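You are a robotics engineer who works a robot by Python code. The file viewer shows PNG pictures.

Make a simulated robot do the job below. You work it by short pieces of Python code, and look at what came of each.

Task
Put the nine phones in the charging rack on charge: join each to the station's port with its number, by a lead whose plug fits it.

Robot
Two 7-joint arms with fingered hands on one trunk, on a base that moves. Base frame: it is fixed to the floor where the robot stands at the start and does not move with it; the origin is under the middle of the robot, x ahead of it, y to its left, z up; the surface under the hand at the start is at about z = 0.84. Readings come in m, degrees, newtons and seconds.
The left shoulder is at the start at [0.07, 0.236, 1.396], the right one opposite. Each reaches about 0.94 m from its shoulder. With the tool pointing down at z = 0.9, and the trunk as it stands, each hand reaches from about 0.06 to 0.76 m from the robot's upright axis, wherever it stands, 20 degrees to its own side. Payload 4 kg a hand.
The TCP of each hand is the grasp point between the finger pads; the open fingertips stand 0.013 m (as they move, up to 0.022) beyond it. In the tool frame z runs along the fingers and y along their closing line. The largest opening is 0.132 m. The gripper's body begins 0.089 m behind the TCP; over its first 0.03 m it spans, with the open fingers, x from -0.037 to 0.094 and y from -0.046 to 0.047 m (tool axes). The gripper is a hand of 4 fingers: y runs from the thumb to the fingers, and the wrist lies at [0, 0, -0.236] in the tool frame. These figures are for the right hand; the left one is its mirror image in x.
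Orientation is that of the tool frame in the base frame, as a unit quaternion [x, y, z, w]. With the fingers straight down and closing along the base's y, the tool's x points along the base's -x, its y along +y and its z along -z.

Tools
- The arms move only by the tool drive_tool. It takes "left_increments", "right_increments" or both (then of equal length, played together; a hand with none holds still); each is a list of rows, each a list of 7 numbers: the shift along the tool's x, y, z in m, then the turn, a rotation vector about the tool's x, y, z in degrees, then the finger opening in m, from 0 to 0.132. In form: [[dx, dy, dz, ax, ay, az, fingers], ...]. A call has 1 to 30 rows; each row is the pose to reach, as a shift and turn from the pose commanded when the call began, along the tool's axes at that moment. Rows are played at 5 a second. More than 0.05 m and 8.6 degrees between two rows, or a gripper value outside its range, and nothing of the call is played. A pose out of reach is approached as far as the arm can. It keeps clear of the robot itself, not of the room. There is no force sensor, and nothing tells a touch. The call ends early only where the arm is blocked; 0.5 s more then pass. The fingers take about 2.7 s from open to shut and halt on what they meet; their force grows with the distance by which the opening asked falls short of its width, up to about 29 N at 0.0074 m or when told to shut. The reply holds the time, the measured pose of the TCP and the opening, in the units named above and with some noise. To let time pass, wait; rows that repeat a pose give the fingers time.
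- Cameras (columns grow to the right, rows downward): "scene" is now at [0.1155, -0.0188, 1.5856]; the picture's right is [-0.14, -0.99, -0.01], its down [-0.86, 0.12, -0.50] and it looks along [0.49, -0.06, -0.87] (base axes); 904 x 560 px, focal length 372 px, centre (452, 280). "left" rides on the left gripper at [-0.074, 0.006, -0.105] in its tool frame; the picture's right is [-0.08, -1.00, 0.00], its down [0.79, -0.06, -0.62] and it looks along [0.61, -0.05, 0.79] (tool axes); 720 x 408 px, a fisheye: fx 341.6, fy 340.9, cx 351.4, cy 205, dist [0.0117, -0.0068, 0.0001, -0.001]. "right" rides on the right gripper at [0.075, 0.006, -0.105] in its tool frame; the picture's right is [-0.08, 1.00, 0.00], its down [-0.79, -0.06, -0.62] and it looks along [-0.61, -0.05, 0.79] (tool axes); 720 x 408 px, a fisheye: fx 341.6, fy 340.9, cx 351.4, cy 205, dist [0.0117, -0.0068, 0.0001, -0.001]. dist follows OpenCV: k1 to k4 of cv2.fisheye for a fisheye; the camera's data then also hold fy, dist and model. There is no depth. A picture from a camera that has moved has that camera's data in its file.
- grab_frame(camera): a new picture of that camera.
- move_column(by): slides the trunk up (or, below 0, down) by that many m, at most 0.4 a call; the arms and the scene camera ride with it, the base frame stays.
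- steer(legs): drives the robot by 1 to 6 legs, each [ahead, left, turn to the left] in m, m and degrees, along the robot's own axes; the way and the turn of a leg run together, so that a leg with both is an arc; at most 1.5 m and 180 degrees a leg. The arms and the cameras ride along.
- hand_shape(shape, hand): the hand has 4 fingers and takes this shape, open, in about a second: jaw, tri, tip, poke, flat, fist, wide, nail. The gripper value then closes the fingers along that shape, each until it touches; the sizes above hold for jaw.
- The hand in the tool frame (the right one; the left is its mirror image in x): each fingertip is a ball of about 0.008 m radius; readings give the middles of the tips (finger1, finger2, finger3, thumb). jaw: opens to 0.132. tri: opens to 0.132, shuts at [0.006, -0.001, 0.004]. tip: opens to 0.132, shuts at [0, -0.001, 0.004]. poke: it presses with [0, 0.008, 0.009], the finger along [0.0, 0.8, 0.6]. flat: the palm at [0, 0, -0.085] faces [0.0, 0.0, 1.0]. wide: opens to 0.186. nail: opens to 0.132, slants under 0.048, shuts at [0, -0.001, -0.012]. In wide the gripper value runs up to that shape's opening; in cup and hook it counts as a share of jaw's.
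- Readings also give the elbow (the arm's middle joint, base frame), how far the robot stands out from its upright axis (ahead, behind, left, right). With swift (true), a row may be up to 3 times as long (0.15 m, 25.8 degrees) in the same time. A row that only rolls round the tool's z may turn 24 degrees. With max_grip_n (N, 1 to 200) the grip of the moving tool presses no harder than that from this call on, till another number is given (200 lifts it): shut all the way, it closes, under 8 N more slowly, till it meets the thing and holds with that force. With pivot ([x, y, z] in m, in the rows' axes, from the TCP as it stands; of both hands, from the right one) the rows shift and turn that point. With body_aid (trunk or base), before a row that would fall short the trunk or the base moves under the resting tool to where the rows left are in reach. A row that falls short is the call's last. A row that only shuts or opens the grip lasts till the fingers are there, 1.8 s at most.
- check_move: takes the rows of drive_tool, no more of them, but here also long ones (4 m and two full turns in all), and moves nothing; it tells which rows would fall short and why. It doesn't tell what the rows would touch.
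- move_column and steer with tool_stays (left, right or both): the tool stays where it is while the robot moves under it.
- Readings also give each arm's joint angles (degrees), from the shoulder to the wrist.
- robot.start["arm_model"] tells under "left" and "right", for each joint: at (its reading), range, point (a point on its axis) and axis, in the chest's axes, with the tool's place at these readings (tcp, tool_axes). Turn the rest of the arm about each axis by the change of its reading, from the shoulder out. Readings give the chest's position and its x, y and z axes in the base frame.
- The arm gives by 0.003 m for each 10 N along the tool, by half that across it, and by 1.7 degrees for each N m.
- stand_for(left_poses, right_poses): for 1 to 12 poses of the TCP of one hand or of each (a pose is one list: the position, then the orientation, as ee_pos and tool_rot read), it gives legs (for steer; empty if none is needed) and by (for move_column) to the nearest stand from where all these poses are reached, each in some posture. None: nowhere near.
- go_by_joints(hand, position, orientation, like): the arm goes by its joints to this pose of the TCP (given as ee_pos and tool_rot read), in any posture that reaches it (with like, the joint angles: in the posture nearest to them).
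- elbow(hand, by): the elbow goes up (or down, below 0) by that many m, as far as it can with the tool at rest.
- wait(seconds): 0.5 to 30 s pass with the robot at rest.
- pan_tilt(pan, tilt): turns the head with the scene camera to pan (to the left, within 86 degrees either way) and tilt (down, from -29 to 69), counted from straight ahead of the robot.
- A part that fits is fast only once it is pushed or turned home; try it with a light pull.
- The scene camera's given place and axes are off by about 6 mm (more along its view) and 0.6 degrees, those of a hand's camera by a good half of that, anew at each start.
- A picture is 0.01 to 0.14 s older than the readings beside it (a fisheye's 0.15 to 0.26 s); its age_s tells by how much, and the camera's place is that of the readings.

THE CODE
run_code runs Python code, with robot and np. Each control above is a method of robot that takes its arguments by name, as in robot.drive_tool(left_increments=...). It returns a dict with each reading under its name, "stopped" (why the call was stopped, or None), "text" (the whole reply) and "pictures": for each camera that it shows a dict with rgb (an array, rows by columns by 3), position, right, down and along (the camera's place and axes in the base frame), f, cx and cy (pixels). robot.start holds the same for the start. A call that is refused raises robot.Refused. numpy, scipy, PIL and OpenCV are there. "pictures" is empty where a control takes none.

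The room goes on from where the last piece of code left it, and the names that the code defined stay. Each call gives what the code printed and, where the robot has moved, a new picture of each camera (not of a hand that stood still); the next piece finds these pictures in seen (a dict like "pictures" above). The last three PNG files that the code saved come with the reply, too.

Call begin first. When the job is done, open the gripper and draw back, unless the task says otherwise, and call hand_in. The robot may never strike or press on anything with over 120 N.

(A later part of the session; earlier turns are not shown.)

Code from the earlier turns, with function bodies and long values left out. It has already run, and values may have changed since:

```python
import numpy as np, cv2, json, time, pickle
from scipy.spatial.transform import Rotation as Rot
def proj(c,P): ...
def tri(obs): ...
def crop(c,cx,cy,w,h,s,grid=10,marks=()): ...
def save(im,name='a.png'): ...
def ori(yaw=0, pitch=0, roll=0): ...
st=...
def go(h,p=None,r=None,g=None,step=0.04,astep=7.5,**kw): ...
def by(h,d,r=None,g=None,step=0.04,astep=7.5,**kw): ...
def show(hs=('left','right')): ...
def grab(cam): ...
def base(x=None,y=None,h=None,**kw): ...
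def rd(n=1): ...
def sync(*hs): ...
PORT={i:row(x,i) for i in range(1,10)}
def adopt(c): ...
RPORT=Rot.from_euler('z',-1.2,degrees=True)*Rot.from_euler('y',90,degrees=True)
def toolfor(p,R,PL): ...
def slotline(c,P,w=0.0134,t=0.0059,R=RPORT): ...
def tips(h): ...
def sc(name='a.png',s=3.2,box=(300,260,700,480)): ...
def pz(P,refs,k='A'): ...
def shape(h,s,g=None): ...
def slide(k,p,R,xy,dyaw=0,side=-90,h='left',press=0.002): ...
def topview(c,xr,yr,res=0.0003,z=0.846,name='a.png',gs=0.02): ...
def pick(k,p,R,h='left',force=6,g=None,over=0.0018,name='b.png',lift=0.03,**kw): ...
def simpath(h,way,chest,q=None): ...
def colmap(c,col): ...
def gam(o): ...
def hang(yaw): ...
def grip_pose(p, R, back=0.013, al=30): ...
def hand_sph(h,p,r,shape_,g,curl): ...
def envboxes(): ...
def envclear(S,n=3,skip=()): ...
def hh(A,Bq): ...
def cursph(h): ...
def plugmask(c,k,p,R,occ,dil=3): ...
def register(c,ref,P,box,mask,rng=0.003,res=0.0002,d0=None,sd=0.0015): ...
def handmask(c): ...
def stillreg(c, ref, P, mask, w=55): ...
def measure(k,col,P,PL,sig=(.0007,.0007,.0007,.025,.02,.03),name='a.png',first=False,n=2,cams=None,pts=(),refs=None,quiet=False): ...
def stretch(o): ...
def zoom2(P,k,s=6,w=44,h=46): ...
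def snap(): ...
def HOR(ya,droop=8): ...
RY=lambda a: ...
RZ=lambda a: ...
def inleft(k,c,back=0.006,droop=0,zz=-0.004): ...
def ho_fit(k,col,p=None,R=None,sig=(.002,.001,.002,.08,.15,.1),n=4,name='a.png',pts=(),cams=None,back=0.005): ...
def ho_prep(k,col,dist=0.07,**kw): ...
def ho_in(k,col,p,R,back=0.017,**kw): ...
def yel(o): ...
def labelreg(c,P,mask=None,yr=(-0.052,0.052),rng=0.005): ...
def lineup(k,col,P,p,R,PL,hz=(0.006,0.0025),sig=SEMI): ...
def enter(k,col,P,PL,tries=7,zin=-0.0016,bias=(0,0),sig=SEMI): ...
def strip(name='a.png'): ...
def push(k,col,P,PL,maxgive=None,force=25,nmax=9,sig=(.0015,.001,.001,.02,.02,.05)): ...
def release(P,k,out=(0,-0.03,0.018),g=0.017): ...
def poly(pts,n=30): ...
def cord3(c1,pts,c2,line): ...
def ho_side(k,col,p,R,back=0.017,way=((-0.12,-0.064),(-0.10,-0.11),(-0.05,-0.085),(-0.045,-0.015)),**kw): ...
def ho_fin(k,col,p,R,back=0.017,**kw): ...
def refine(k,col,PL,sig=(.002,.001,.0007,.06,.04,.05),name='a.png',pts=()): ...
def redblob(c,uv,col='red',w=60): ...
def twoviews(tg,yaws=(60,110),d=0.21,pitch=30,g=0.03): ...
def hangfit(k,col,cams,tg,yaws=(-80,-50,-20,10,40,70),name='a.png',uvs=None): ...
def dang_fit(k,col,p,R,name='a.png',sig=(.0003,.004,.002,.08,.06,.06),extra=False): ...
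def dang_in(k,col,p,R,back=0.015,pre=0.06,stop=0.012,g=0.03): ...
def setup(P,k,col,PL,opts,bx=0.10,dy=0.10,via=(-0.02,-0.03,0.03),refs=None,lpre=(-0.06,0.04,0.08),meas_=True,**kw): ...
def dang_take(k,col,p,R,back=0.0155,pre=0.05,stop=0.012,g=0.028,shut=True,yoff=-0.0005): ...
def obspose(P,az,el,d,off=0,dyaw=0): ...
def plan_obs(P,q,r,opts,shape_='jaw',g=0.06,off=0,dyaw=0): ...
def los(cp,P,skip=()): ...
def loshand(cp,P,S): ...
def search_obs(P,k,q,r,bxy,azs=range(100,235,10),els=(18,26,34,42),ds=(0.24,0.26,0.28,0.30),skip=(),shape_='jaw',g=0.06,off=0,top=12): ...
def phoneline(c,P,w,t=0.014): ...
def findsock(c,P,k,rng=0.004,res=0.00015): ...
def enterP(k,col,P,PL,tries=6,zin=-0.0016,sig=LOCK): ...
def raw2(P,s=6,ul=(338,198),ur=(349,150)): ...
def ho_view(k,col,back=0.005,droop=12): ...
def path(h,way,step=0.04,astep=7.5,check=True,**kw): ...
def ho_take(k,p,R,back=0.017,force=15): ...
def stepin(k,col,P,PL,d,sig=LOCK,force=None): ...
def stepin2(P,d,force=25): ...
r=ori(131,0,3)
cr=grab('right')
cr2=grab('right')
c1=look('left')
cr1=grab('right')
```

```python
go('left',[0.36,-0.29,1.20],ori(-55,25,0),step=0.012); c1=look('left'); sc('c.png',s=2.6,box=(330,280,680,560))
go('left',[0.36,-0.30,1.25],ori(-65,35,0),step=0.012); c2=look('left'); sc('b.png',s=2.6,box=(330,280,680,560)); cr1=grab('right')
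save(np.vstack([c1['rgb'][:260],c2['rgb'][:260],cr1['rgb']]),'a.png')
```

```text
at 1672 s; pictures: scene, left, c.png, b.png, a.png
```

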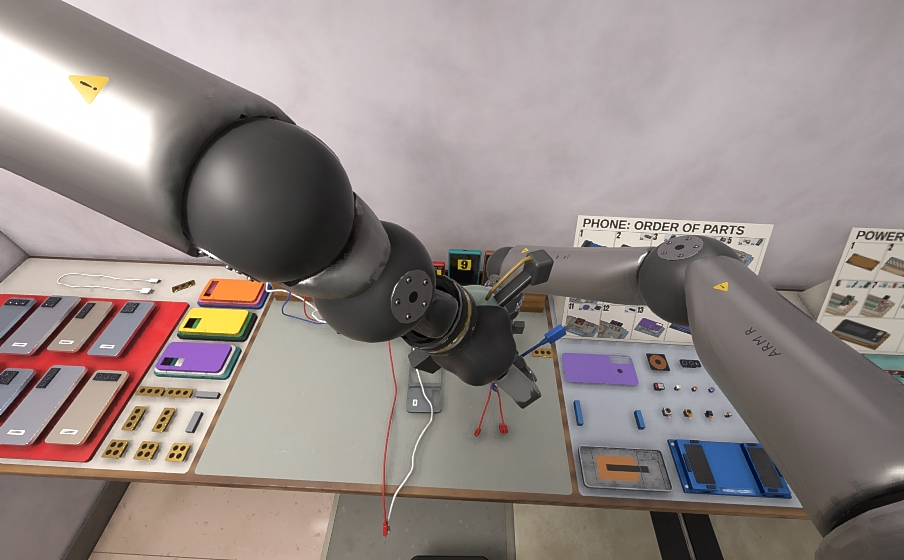

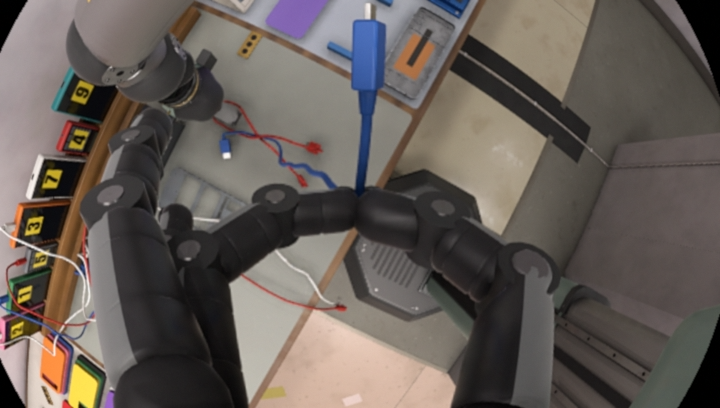

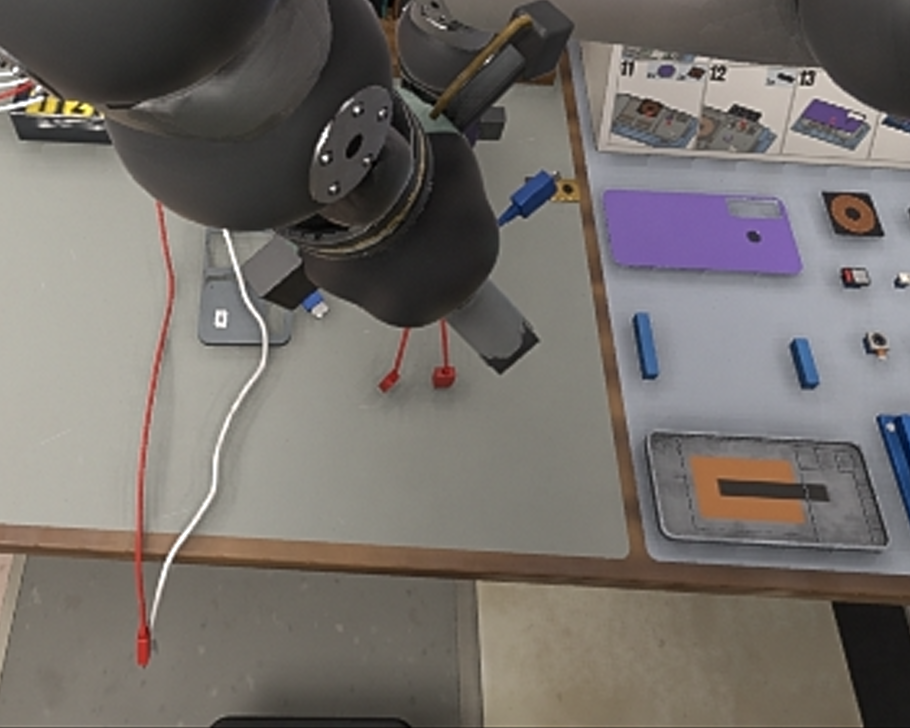

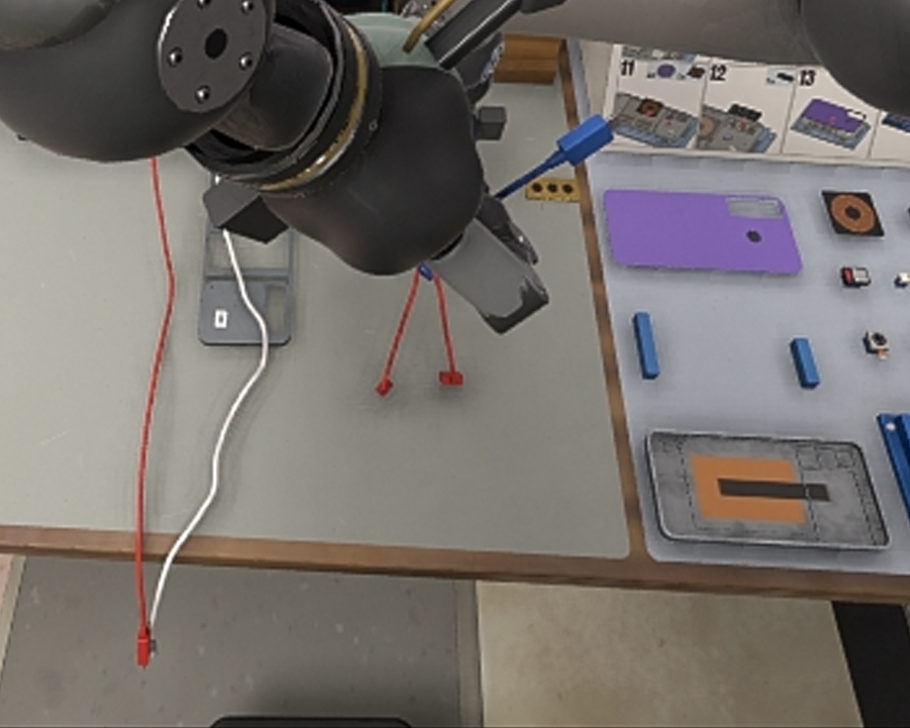

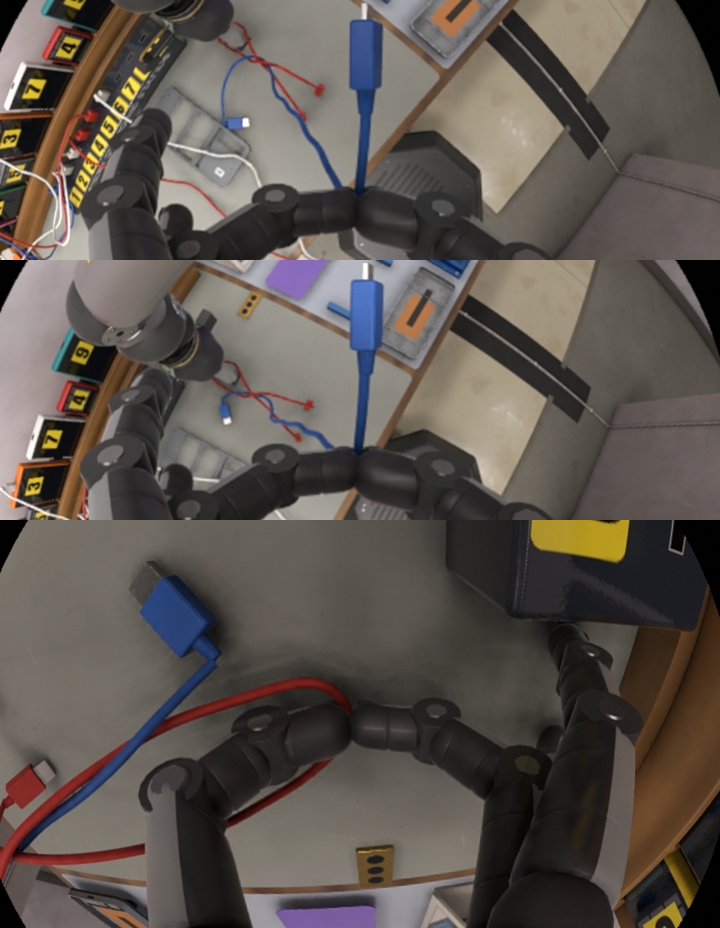

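```python
go('left',[0.38,-0.30,1.30],ori(-65,42,0),step=0.01); c1=look('left'); cr1=grab('right')
go('left',[0.40,-0.30,1.35],ori(-65,50,0),step=0.01); c2=look('left'); sc('b.png',s=2.6,box=(330,280,680,560)); cr2=grab('right'); print(tips('left'),tips('right'))
save(np.vstack([np.hstack([c1['rgb'],cr1['rgb']]),np.hstack([c2['rgb'],cr2['rgb']])]),'a.png')
```

```text
(0.0003, [[-23, 78, 4], [0, 5, -9], [23, 78, 4], [0, -9, -11]]) (0.0001, [[23, 80, 2], [0, 7, -9], [-23, 88, 1], [0, -9, -12]])
at 1679 s; pictures: scene, left, b.png, a.png
```

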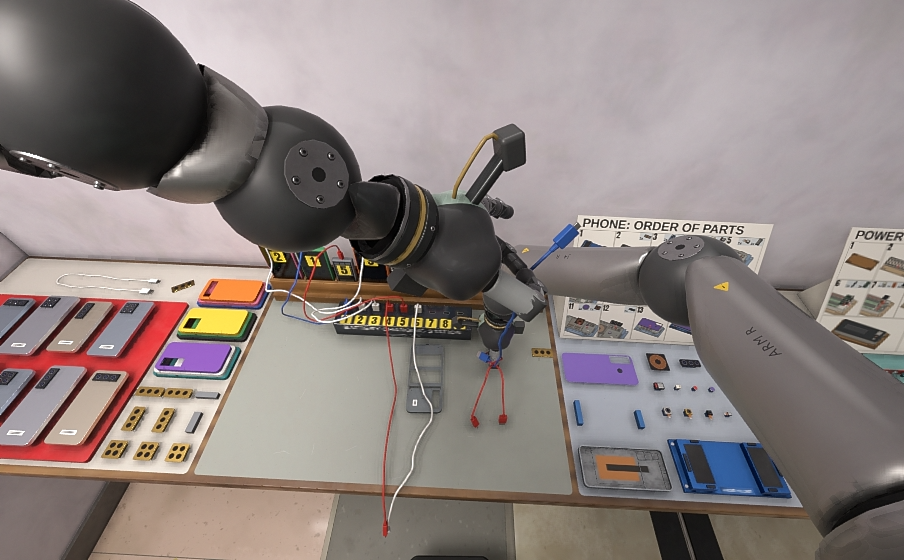

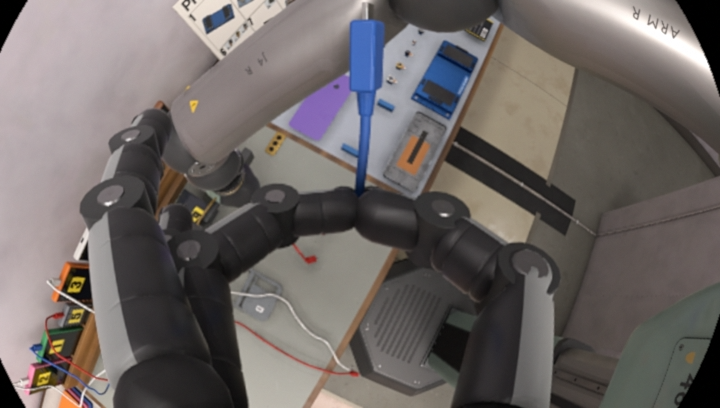

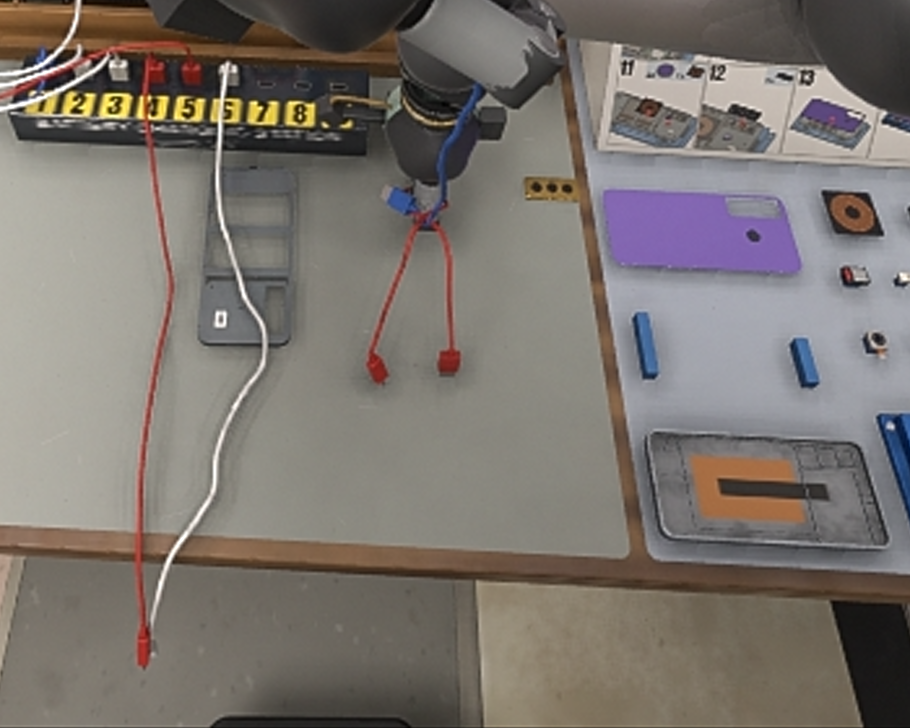

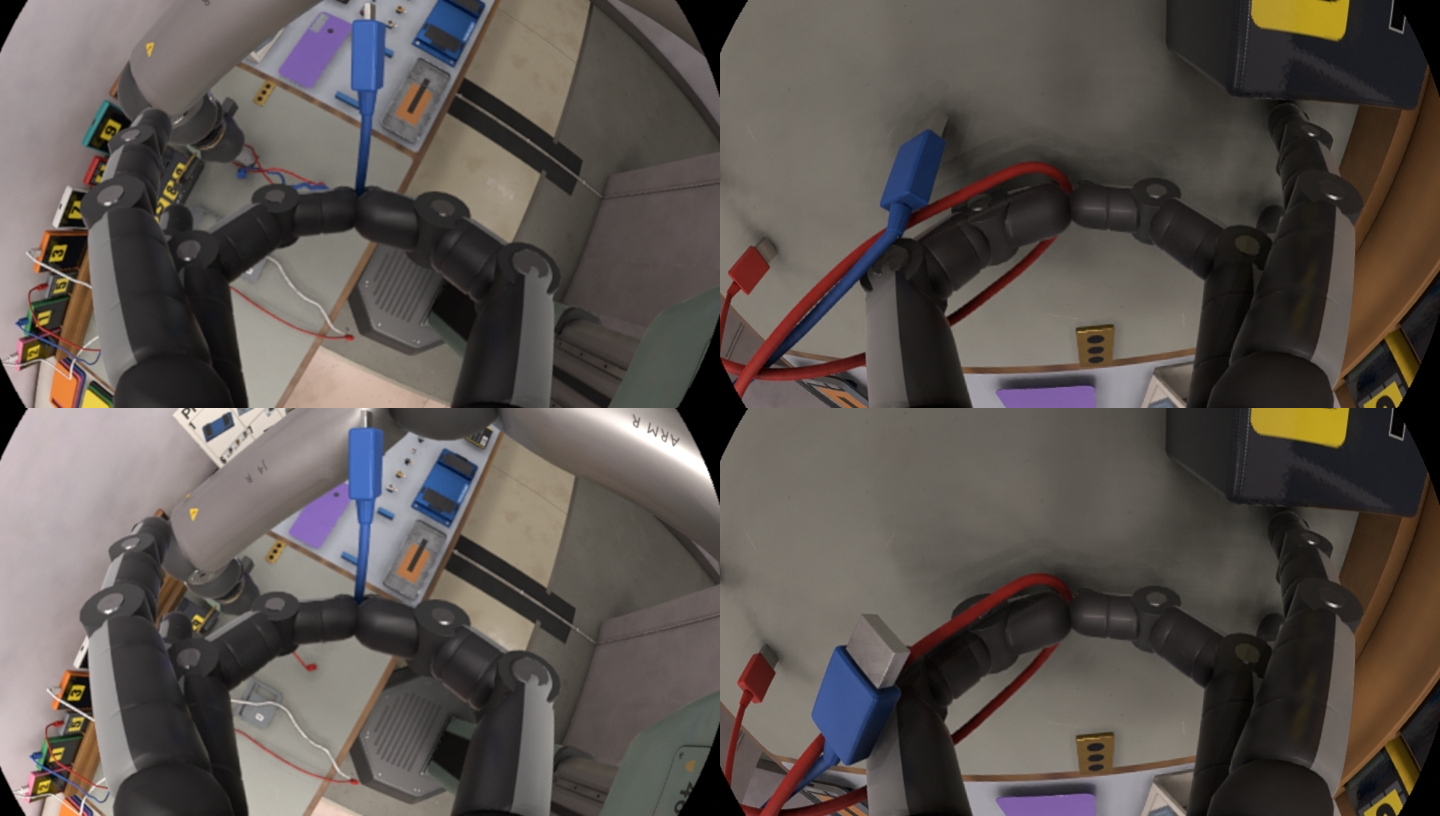

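```python
ims=[]; im2=[]
for i in range(3):
    by('left',[-0.004,0,0.02],step=0.006); cr=look('right'); ims.append(cr['rgb'][100:,:400]); im2.append(crop(grab('scene'),492,370,90,130,4,0))
save(np.hstack(ims),'a.png'); save(np.hstack(im2),'b.png'); show()
```

```text
left T [ 0.3905 -0.3015  1.4083] err mm [ 2.5 -1.5 -1.7] deg [0.2 0.2 0. ] gap 0.0003 J [142.4, 37.7, -99.2, 138.5, -35.9, 6.2, -125.0] elb [0.24 0.18 1.65]
right T [ 0.6054 -0.3224  0.8433] err mm [ 0.4 -0.4  0.8] deg [ 0.  -0.4 -0.3] gap 0.0001 J [76.0, 8.5, -120.3, 58.3, -52.5, 0.8, 146.5] elb [ 0.4  -0.5   1.32]
at 1686 s; pictures: scene, left, a.png, b.png
```

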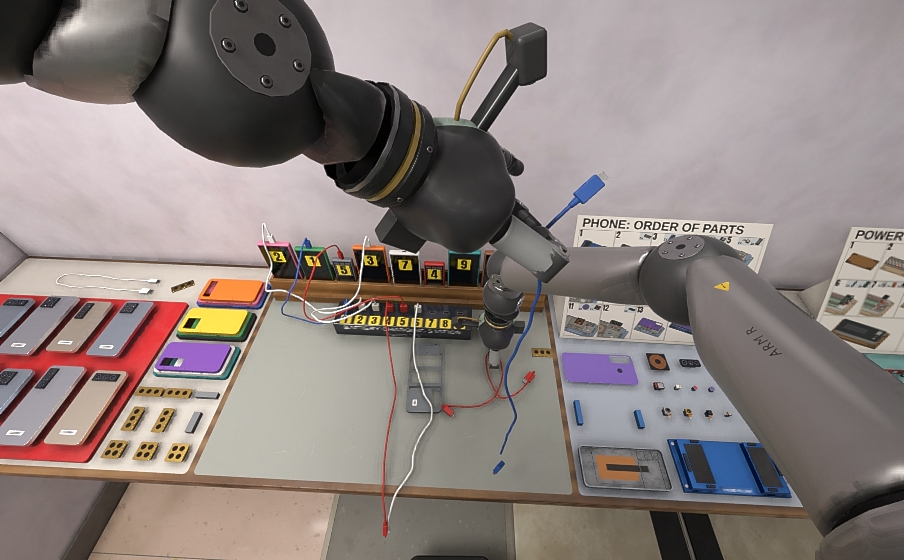

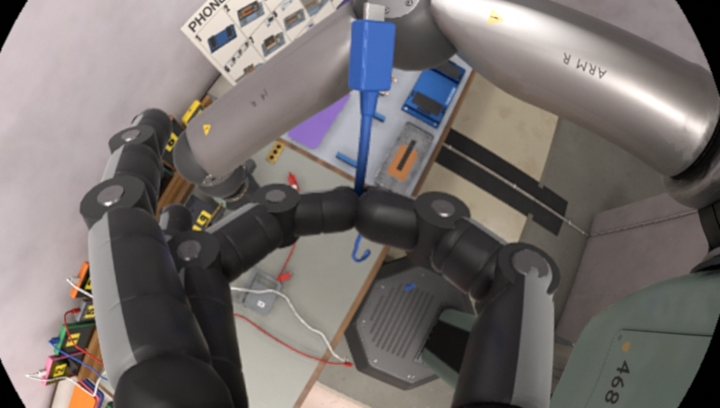

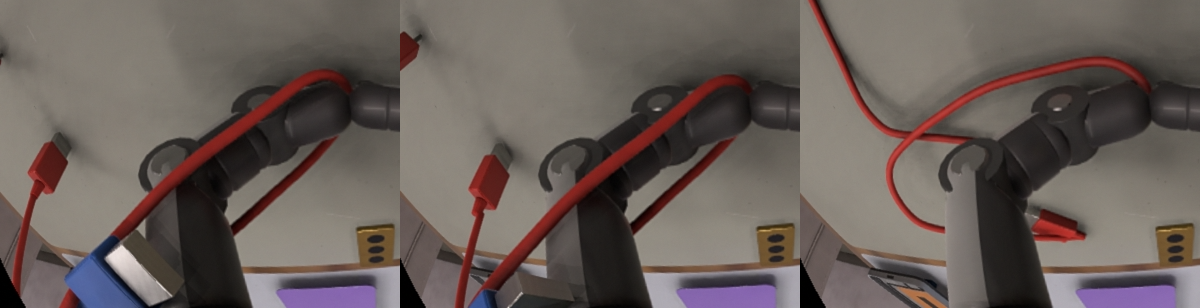

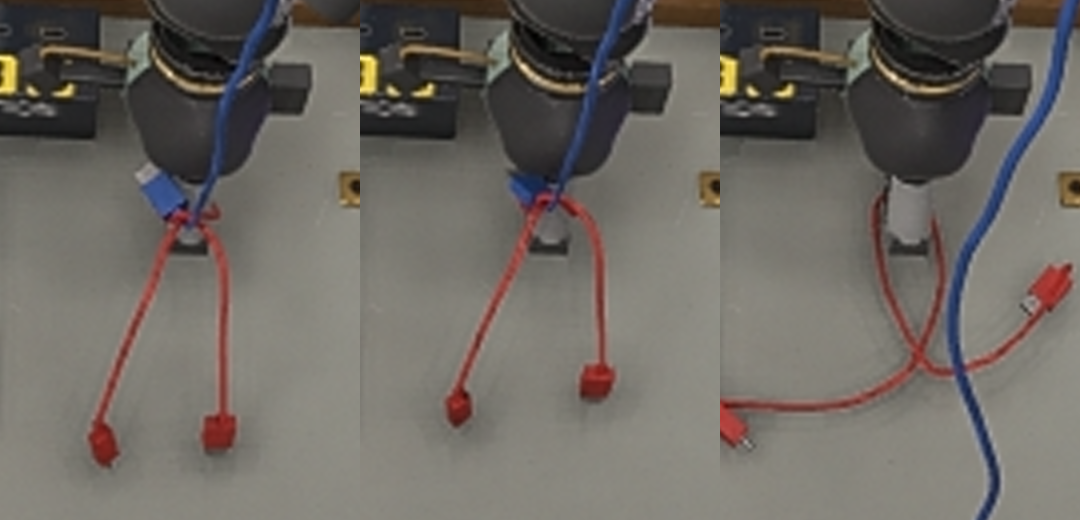

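```python
go('left',[0.45,-0.15,1.48],ori(-45,55,0),step=0.015); rd(3)
c=sc('b.png',s=3.5,box=(380,300,620,500)); topview(c,(0.32,0.70),(-0.48,-0.08),res=0.0005,name='a.png')
```

```text
at 1693 s; pictures: scene, left, b.png, a.png
```

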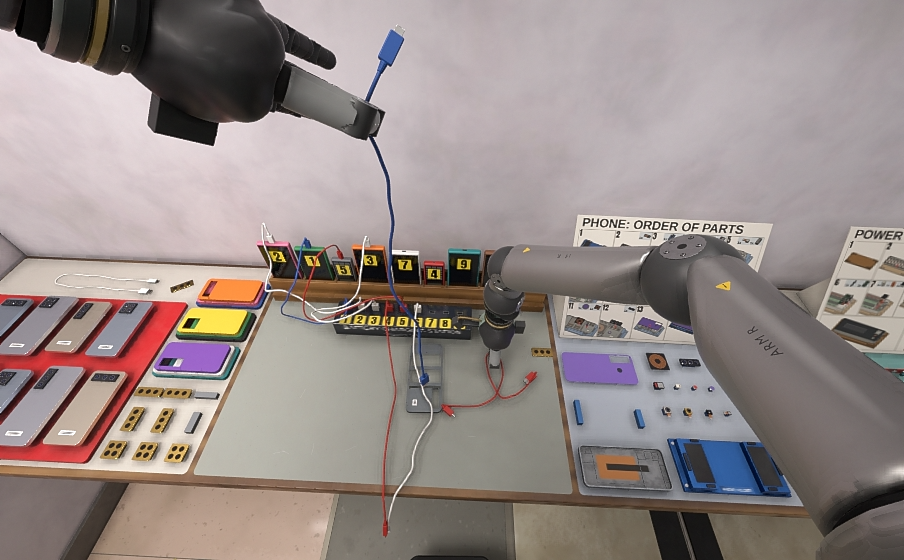

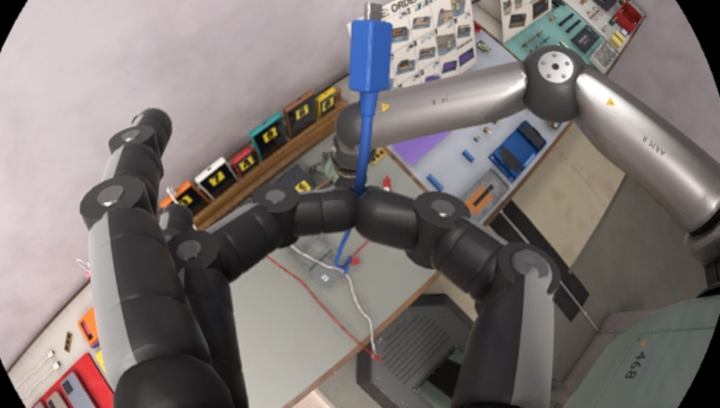

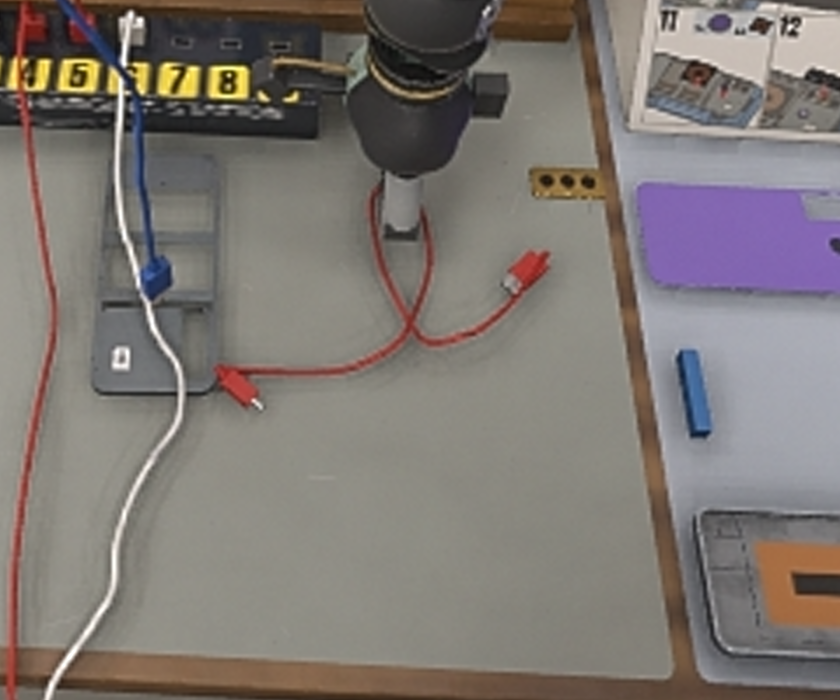

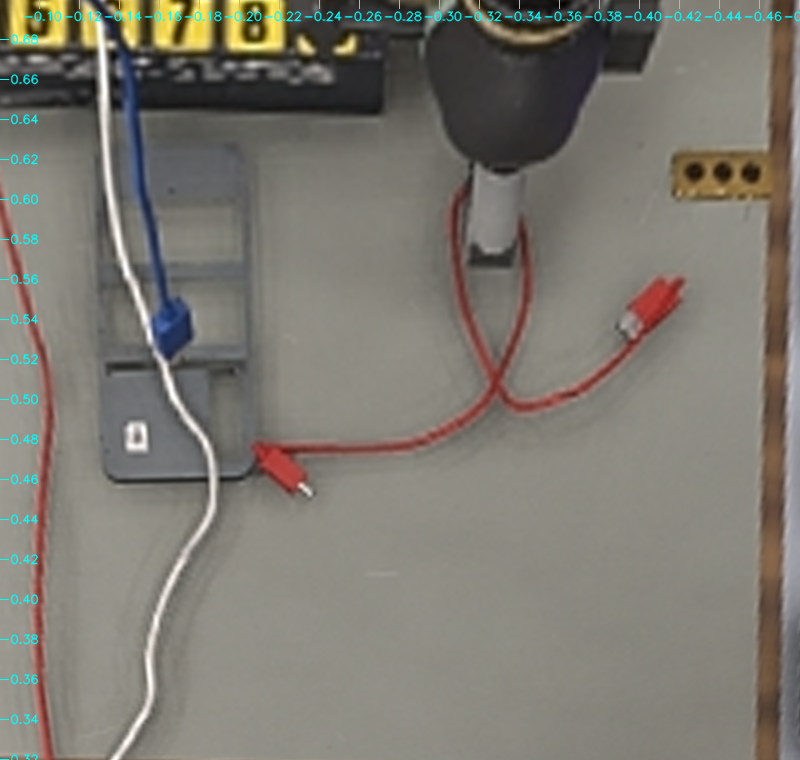

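```python
r=ori(-90,0,3)
path('right',[([0.60,-0.335,0.86],r,None),([0.54,-0.335,0.86],r,None),([0.53,-0.33,0.844],r,None)],step=0.008)
go('right',g=0.016); by('right',[0,0,0.05],step=0.012); by('right',[0,0,0.05],step=0.025)
c=sc('b.png',s=3.5,box=(380,300,620,500))
go('right',[0.50,-0.42,1.10],ori(0,10),step=0.03); shape('right','tip',0.03); go('right',[0.44,-0.40,1.12],ori(90,30),step=0.03)
print(base(-0.08,-0.20,0,tool_stays='both')); sync()
go('left',[0.50,-0.14,1.52],ori(-20,58,0),step=0.015); rd(3)
c=sc('b.png',s=3.5,box=(380,280,620,480)); cr=grab('right',2)
```

```text
[-0.0762 -0.1963 -0.3   ]
at 1722 s; pictures: scene, right, left, b.png
```

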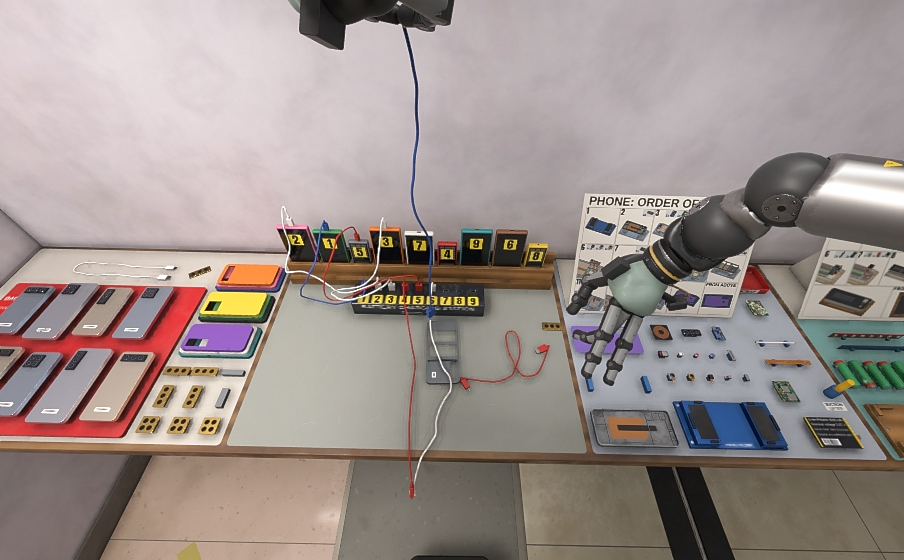

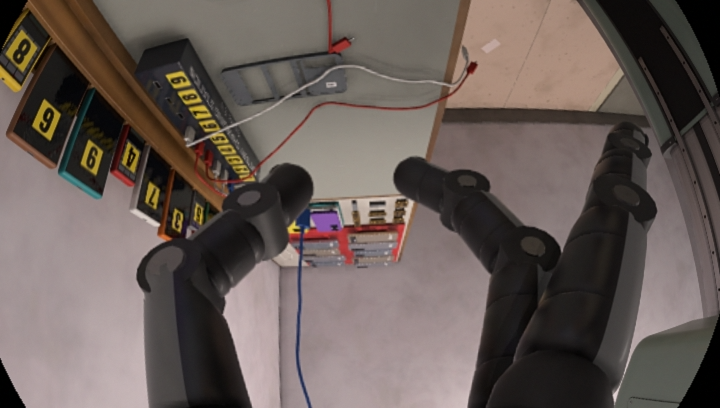

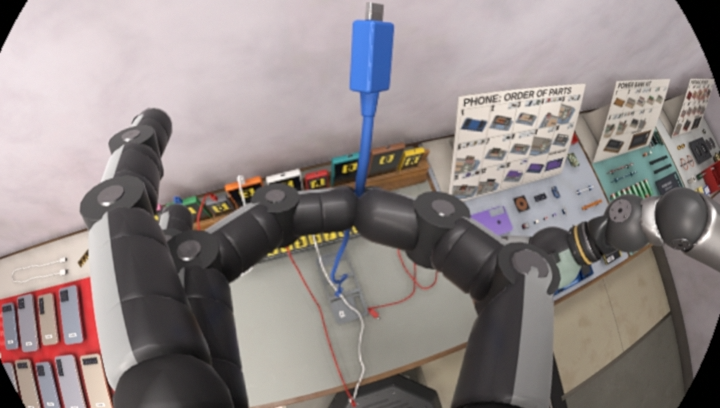

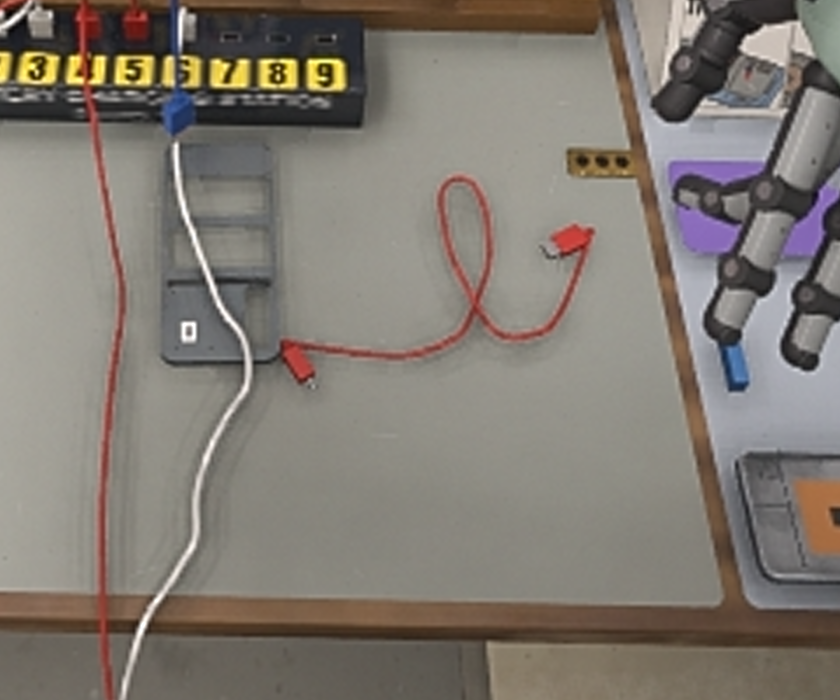

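```python
k,col='A','blue'
tg,e=tri([(c,(431,312)),(cr,(303,218))]); print(tg,e)
cams=twoviews(tg,yaws=(100,50)); p,R=hangfit(k,col,cams,tg)
```

```text
[ 0.5123 -0.1486  1.04  ] [[0.0, 1.3], [-1.7, 1.3]]
centre [ 0.5156 -0.1491  1.0414] [[-0.3, 1.9], [-0.4, -1.9]]
plug [ 0.5155 -0.1509  1.0286] axis [ 0.01 -0.05 -1.  ] normal yaw 30.2 sc 3.64 [2.71, 2.4, 2.59, 3.63, 3.63, 3.61]
at 1728 s; pictures: scene, right, a.png
```

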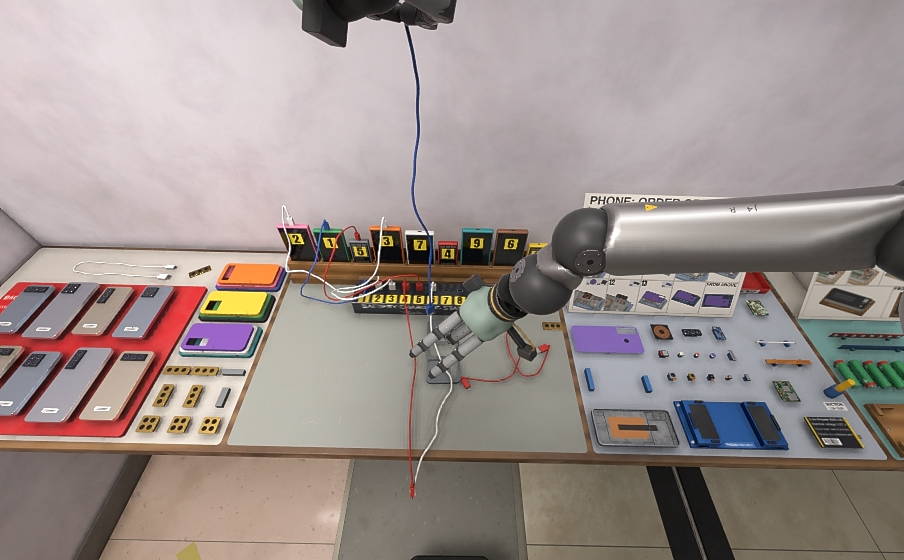

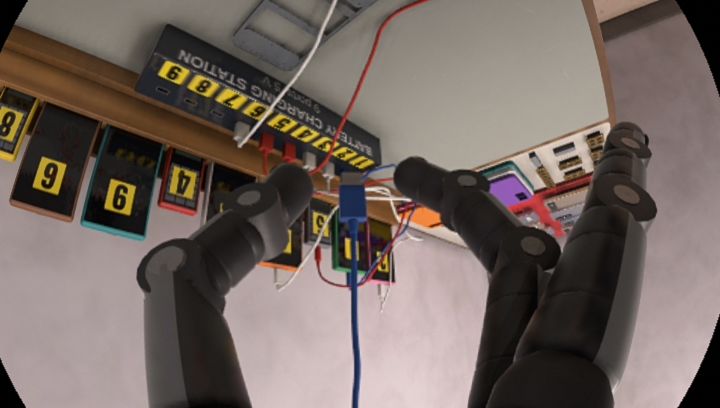

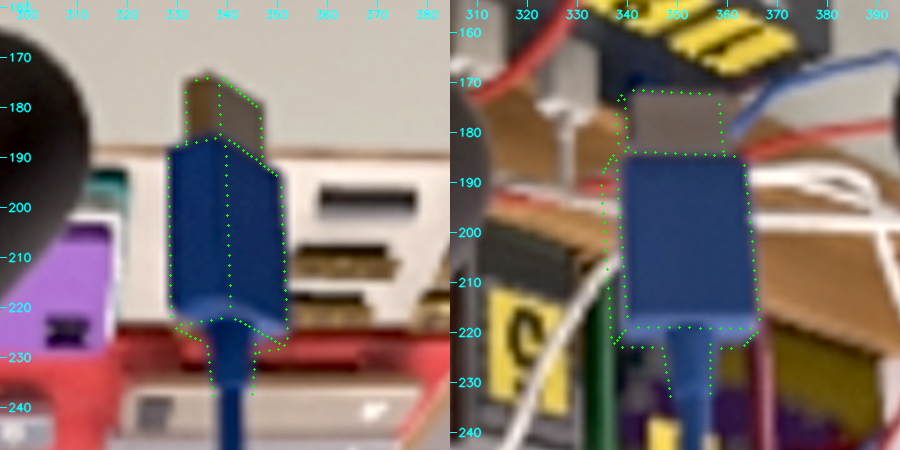

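```python
sync('right'); q,r,sd=grip_pose(p,hang(34),back=0.0155); go('right',q+0.10*sd+[0,0,0.0],r,0.028,step=0.025)
PL=dang_take(k,col,p,hang(34))
```

```text
plug [ 0.515  -0.1432  1.025 ] sc 1.83 pinch in plug [-20.8 -18.9  -4.9] axis in tool [ 0.49 -0.01  0.87] normal [-0.08 -1.    0.04]
plug [ 0.514  -0.1426  1.0245] sc 1.85 pinch in plug [-16.9  -0.5   0.4] axis in tool [ 0.5  -0.    0.87] normal [-0.1  -0.99  0.05]
(0.0051, [[23, 89, -1], [0, 9, 5], [-23, 89, -2], [0, -11, 2]])
sc 1.46 pinch/plug [-14.5   0.1  -1. ] turn [ 5.6 -3.1  0. ] axis in tool [ 0.49 -0.06  0.87]
at 1740 s; pictures: scene, right, a.png
```

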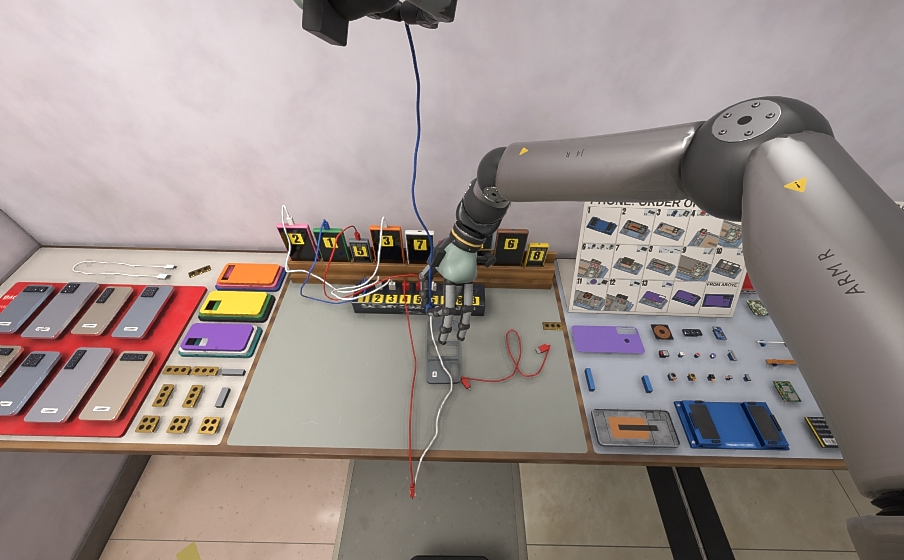

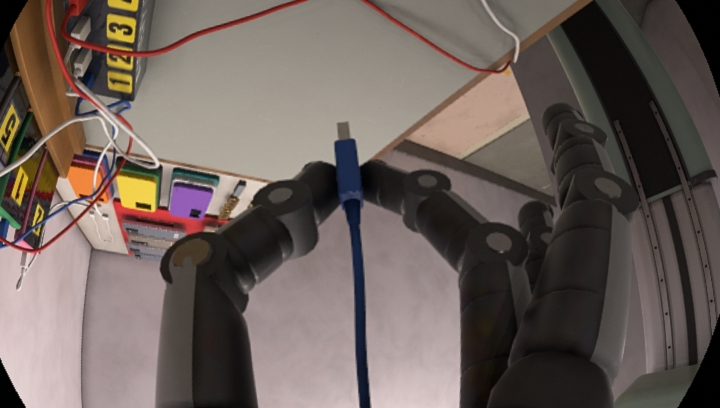

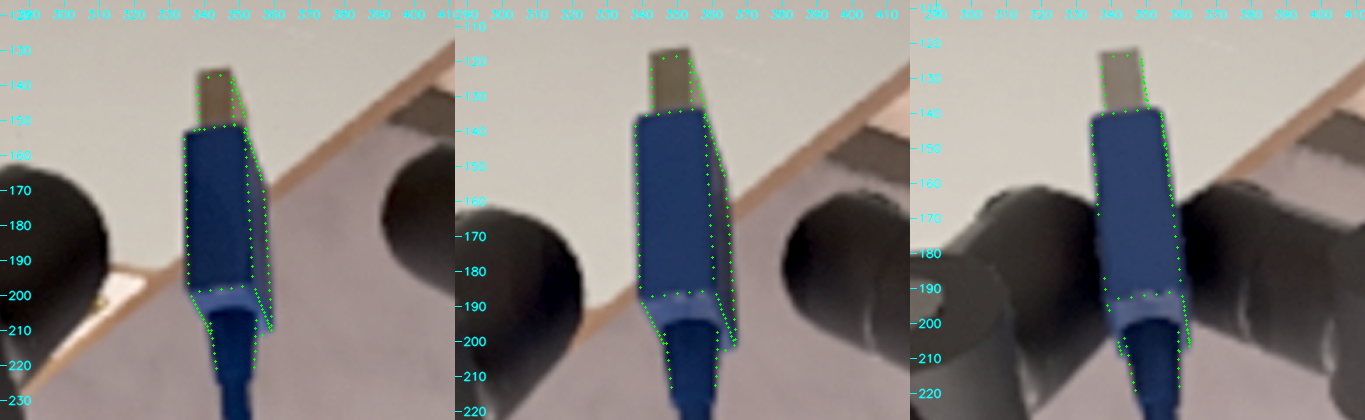

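```python
P=PORT[7].copy(); st.Rt=Rot.from_euler('y',-0.7,degrees=True)*RPORT
q,r=toolfor(P+[0,0,0.025],st.Rt,PL); print(q,'right clear',envclear(hand_sph('right',q-[0,0,0.026],r,'tip',0.016,None)))
for dy in (0,):
    o=plan_obs(P+[0,0,0.012],q,r,[(140,33,0.26),(140,33,0.28),(150,36,0.28),(135,38,0.27)],shape_='nail',g=0.004,off=16,dyaw=dy)
show()
```

```text
[ 0.685  -0.1802  0.9313] right clear [(2, 'station'), (6, 'ph4'), (8, 'ph9')]
(140, 33, 0.26) [ 0.584 -0.084  0.941] hands 17 [(70, 'station')] ik (0.0, 24)
(140, 33, 0.28) [ 0.571 -0.074  0.951] hands 34 [(86, 'station')] ik (0.0, 25)
(150, 36, 0.28) [ 0.557 -0.097  0.96 ] hands 37 [(103, 'station')] ik (0.0, 22)
(135, 38, 0.27) [ 0.589 -0.073  0.959] hands 27 [(80, 'plug3')] ik (0.0, 20)
left T [ 0.5003 -0.137   1.5156] err mm [ 0.3  3.  -4.4] deg [-0.1 -0.7  0.2] gap 0.0003 J [153.4, 33.7, -104.5, 122.4, -62.0, -1.8, -103.9] elb [0.14 0.2  1.69]
right T [ 0.5166 -0.1453  1.0426] err mm [1.1 0.1 1.2] deg [-0.4 -0.   0. ] gap 0.0051 J [99.1, 6.7, -127.6, 68.3, -36.5, 44.7, -48.0] elb [ 0.34 -0.45  1.45]
at 1740 s; pictures: none, as the robot has not moved
```

```python
pl,rl=obspose(P+[0,0,0.012],140,34,0.28,16); sync()
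go('left',[0.47,-0.02,1.40],ori(0,40),step=0.02); go('right',[0.58,P[1],1.03],r,step=0.02)
go('left',[0.44,0.05,1.22],ori(60,10),step=0.02); go('left',[0.44,0.06,1.06],rl,step=0.02)
print(base(0.10,P[1]+0.10,0,tool_stays='both')); sync()
path('right',[(q+[-0.02,-0.02,0.04],r,None),(q,r,None)],step=0.012)
path('left',[(pl+[-0.05,0.05,0.05],rl,None),(pl,rl,None)],step=0.015); rd(2); adopt(look('right')); cl=grab('left')
```

```text
[ 0.1023 -0.0752 -0.1   ]
at 1766 s; pictures: scene, right, left
```

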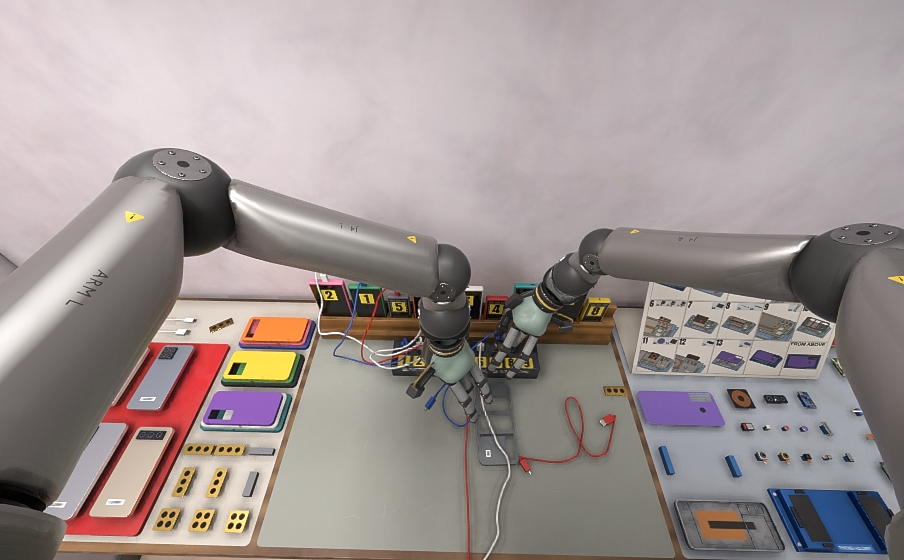

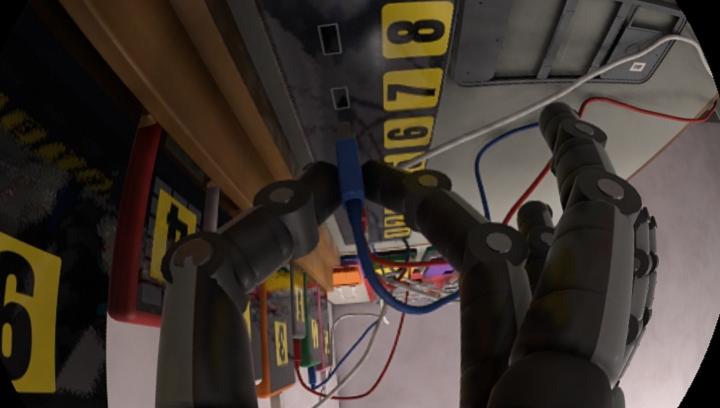

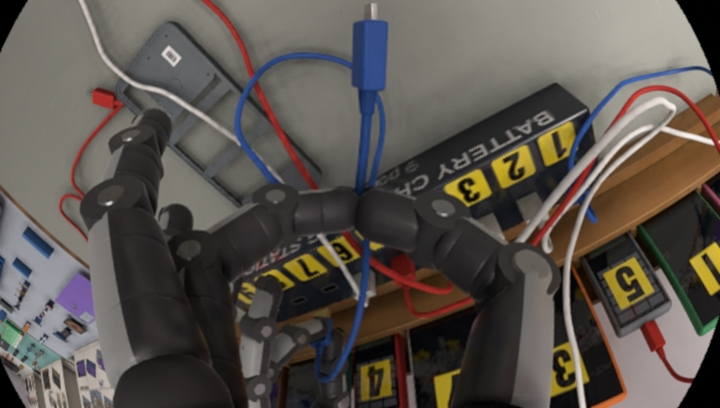

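```python
p,R,PL2=measure(k,col,P,PL,sig=(.0015,.002,.001,.12,.04,.08),first=True,refs=[PORT[7],PORT[8]],n=4)
save(stretch(crop(st.cl,*proj(st.cl,P),140,120,6,10,marks=[slotline(st.cl,PORT[i]) for i in (7,8,9)])),'b.png')
```

```text
l 0.78 [1.9 0.2] r 0.81 [0.4 1.7]  | sc 1.68 tip [-1.3 -5.5 22.1] rot [-0.3 -0.2  0.3] pinch/plug [-11.3   5.2  -0.2] give [-0.3 -0.4  0.1]
at 1767 s; pictures: scene, a.png, b.png
```

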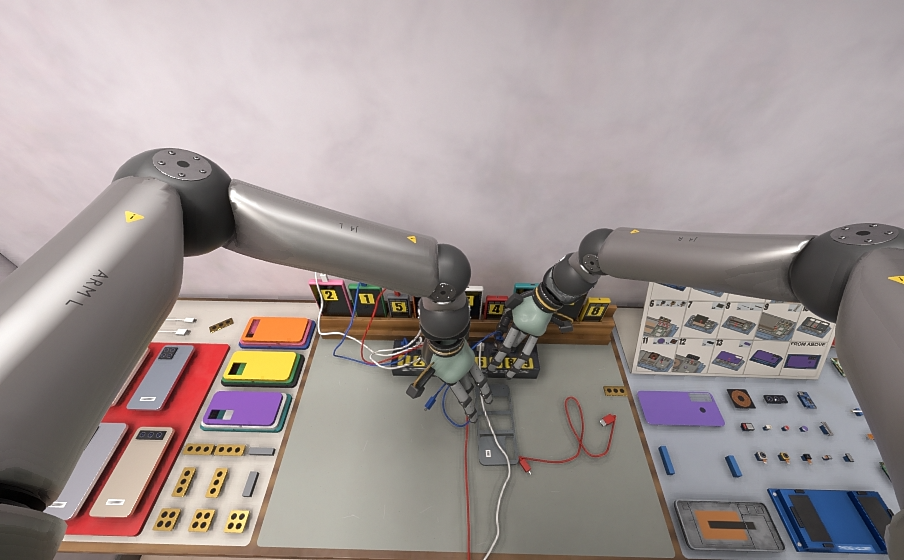

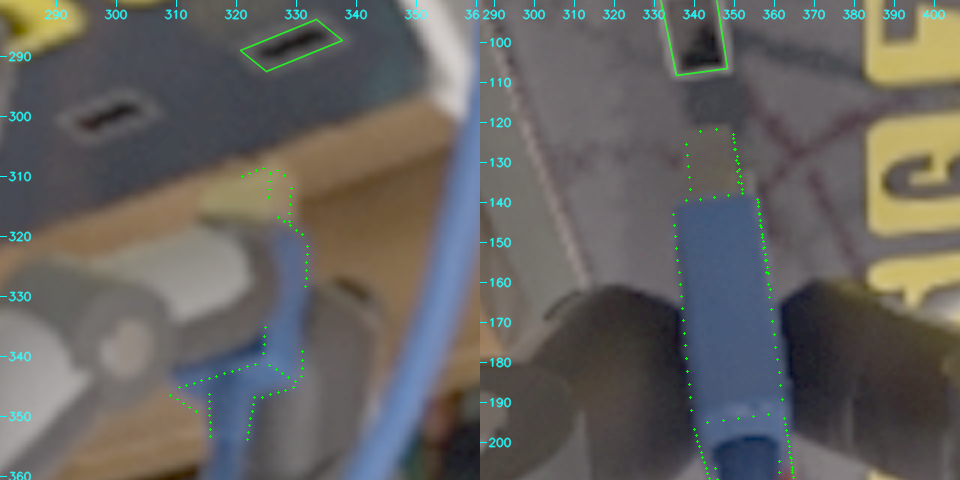

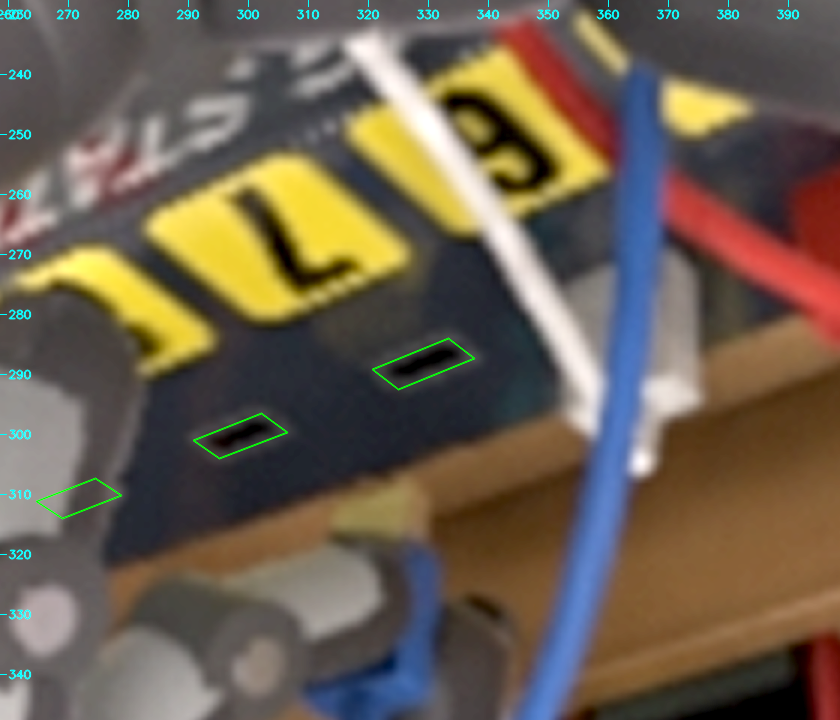

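```python
PL=PL2
p,R,PL=lineup(k,col,P,p,R,PL,hz=(0.008,0.003)); strip('b.png'); save(gam(st.ov),'a.png')
```

```text
du [0.2 0. ] l 0.92 [ 1.8 -0.1] r 0.90 [0.9 1.9]  | sc 1.79 tip [-0.7  0.2  8. ] rot [-0.7 -0.5 -0.4] pinch/plug [-11.5   5.3  -0.3] give [-1.3  1.  -0.3]
du [ 0.3 -0. ] l 0.92 [ 1.8 -0.1] r 0.89 [0.6 3. ]  | sc 1.94 tip [0.5 0.8 2.1] rot [ 0.6 -0.5 -0.1] pinch/plug [-12.3   4.3  -0.3] give [-1.2 -0.4 -0.1]
at 1772 s; pictures: scene, right, b.png, a.png
```

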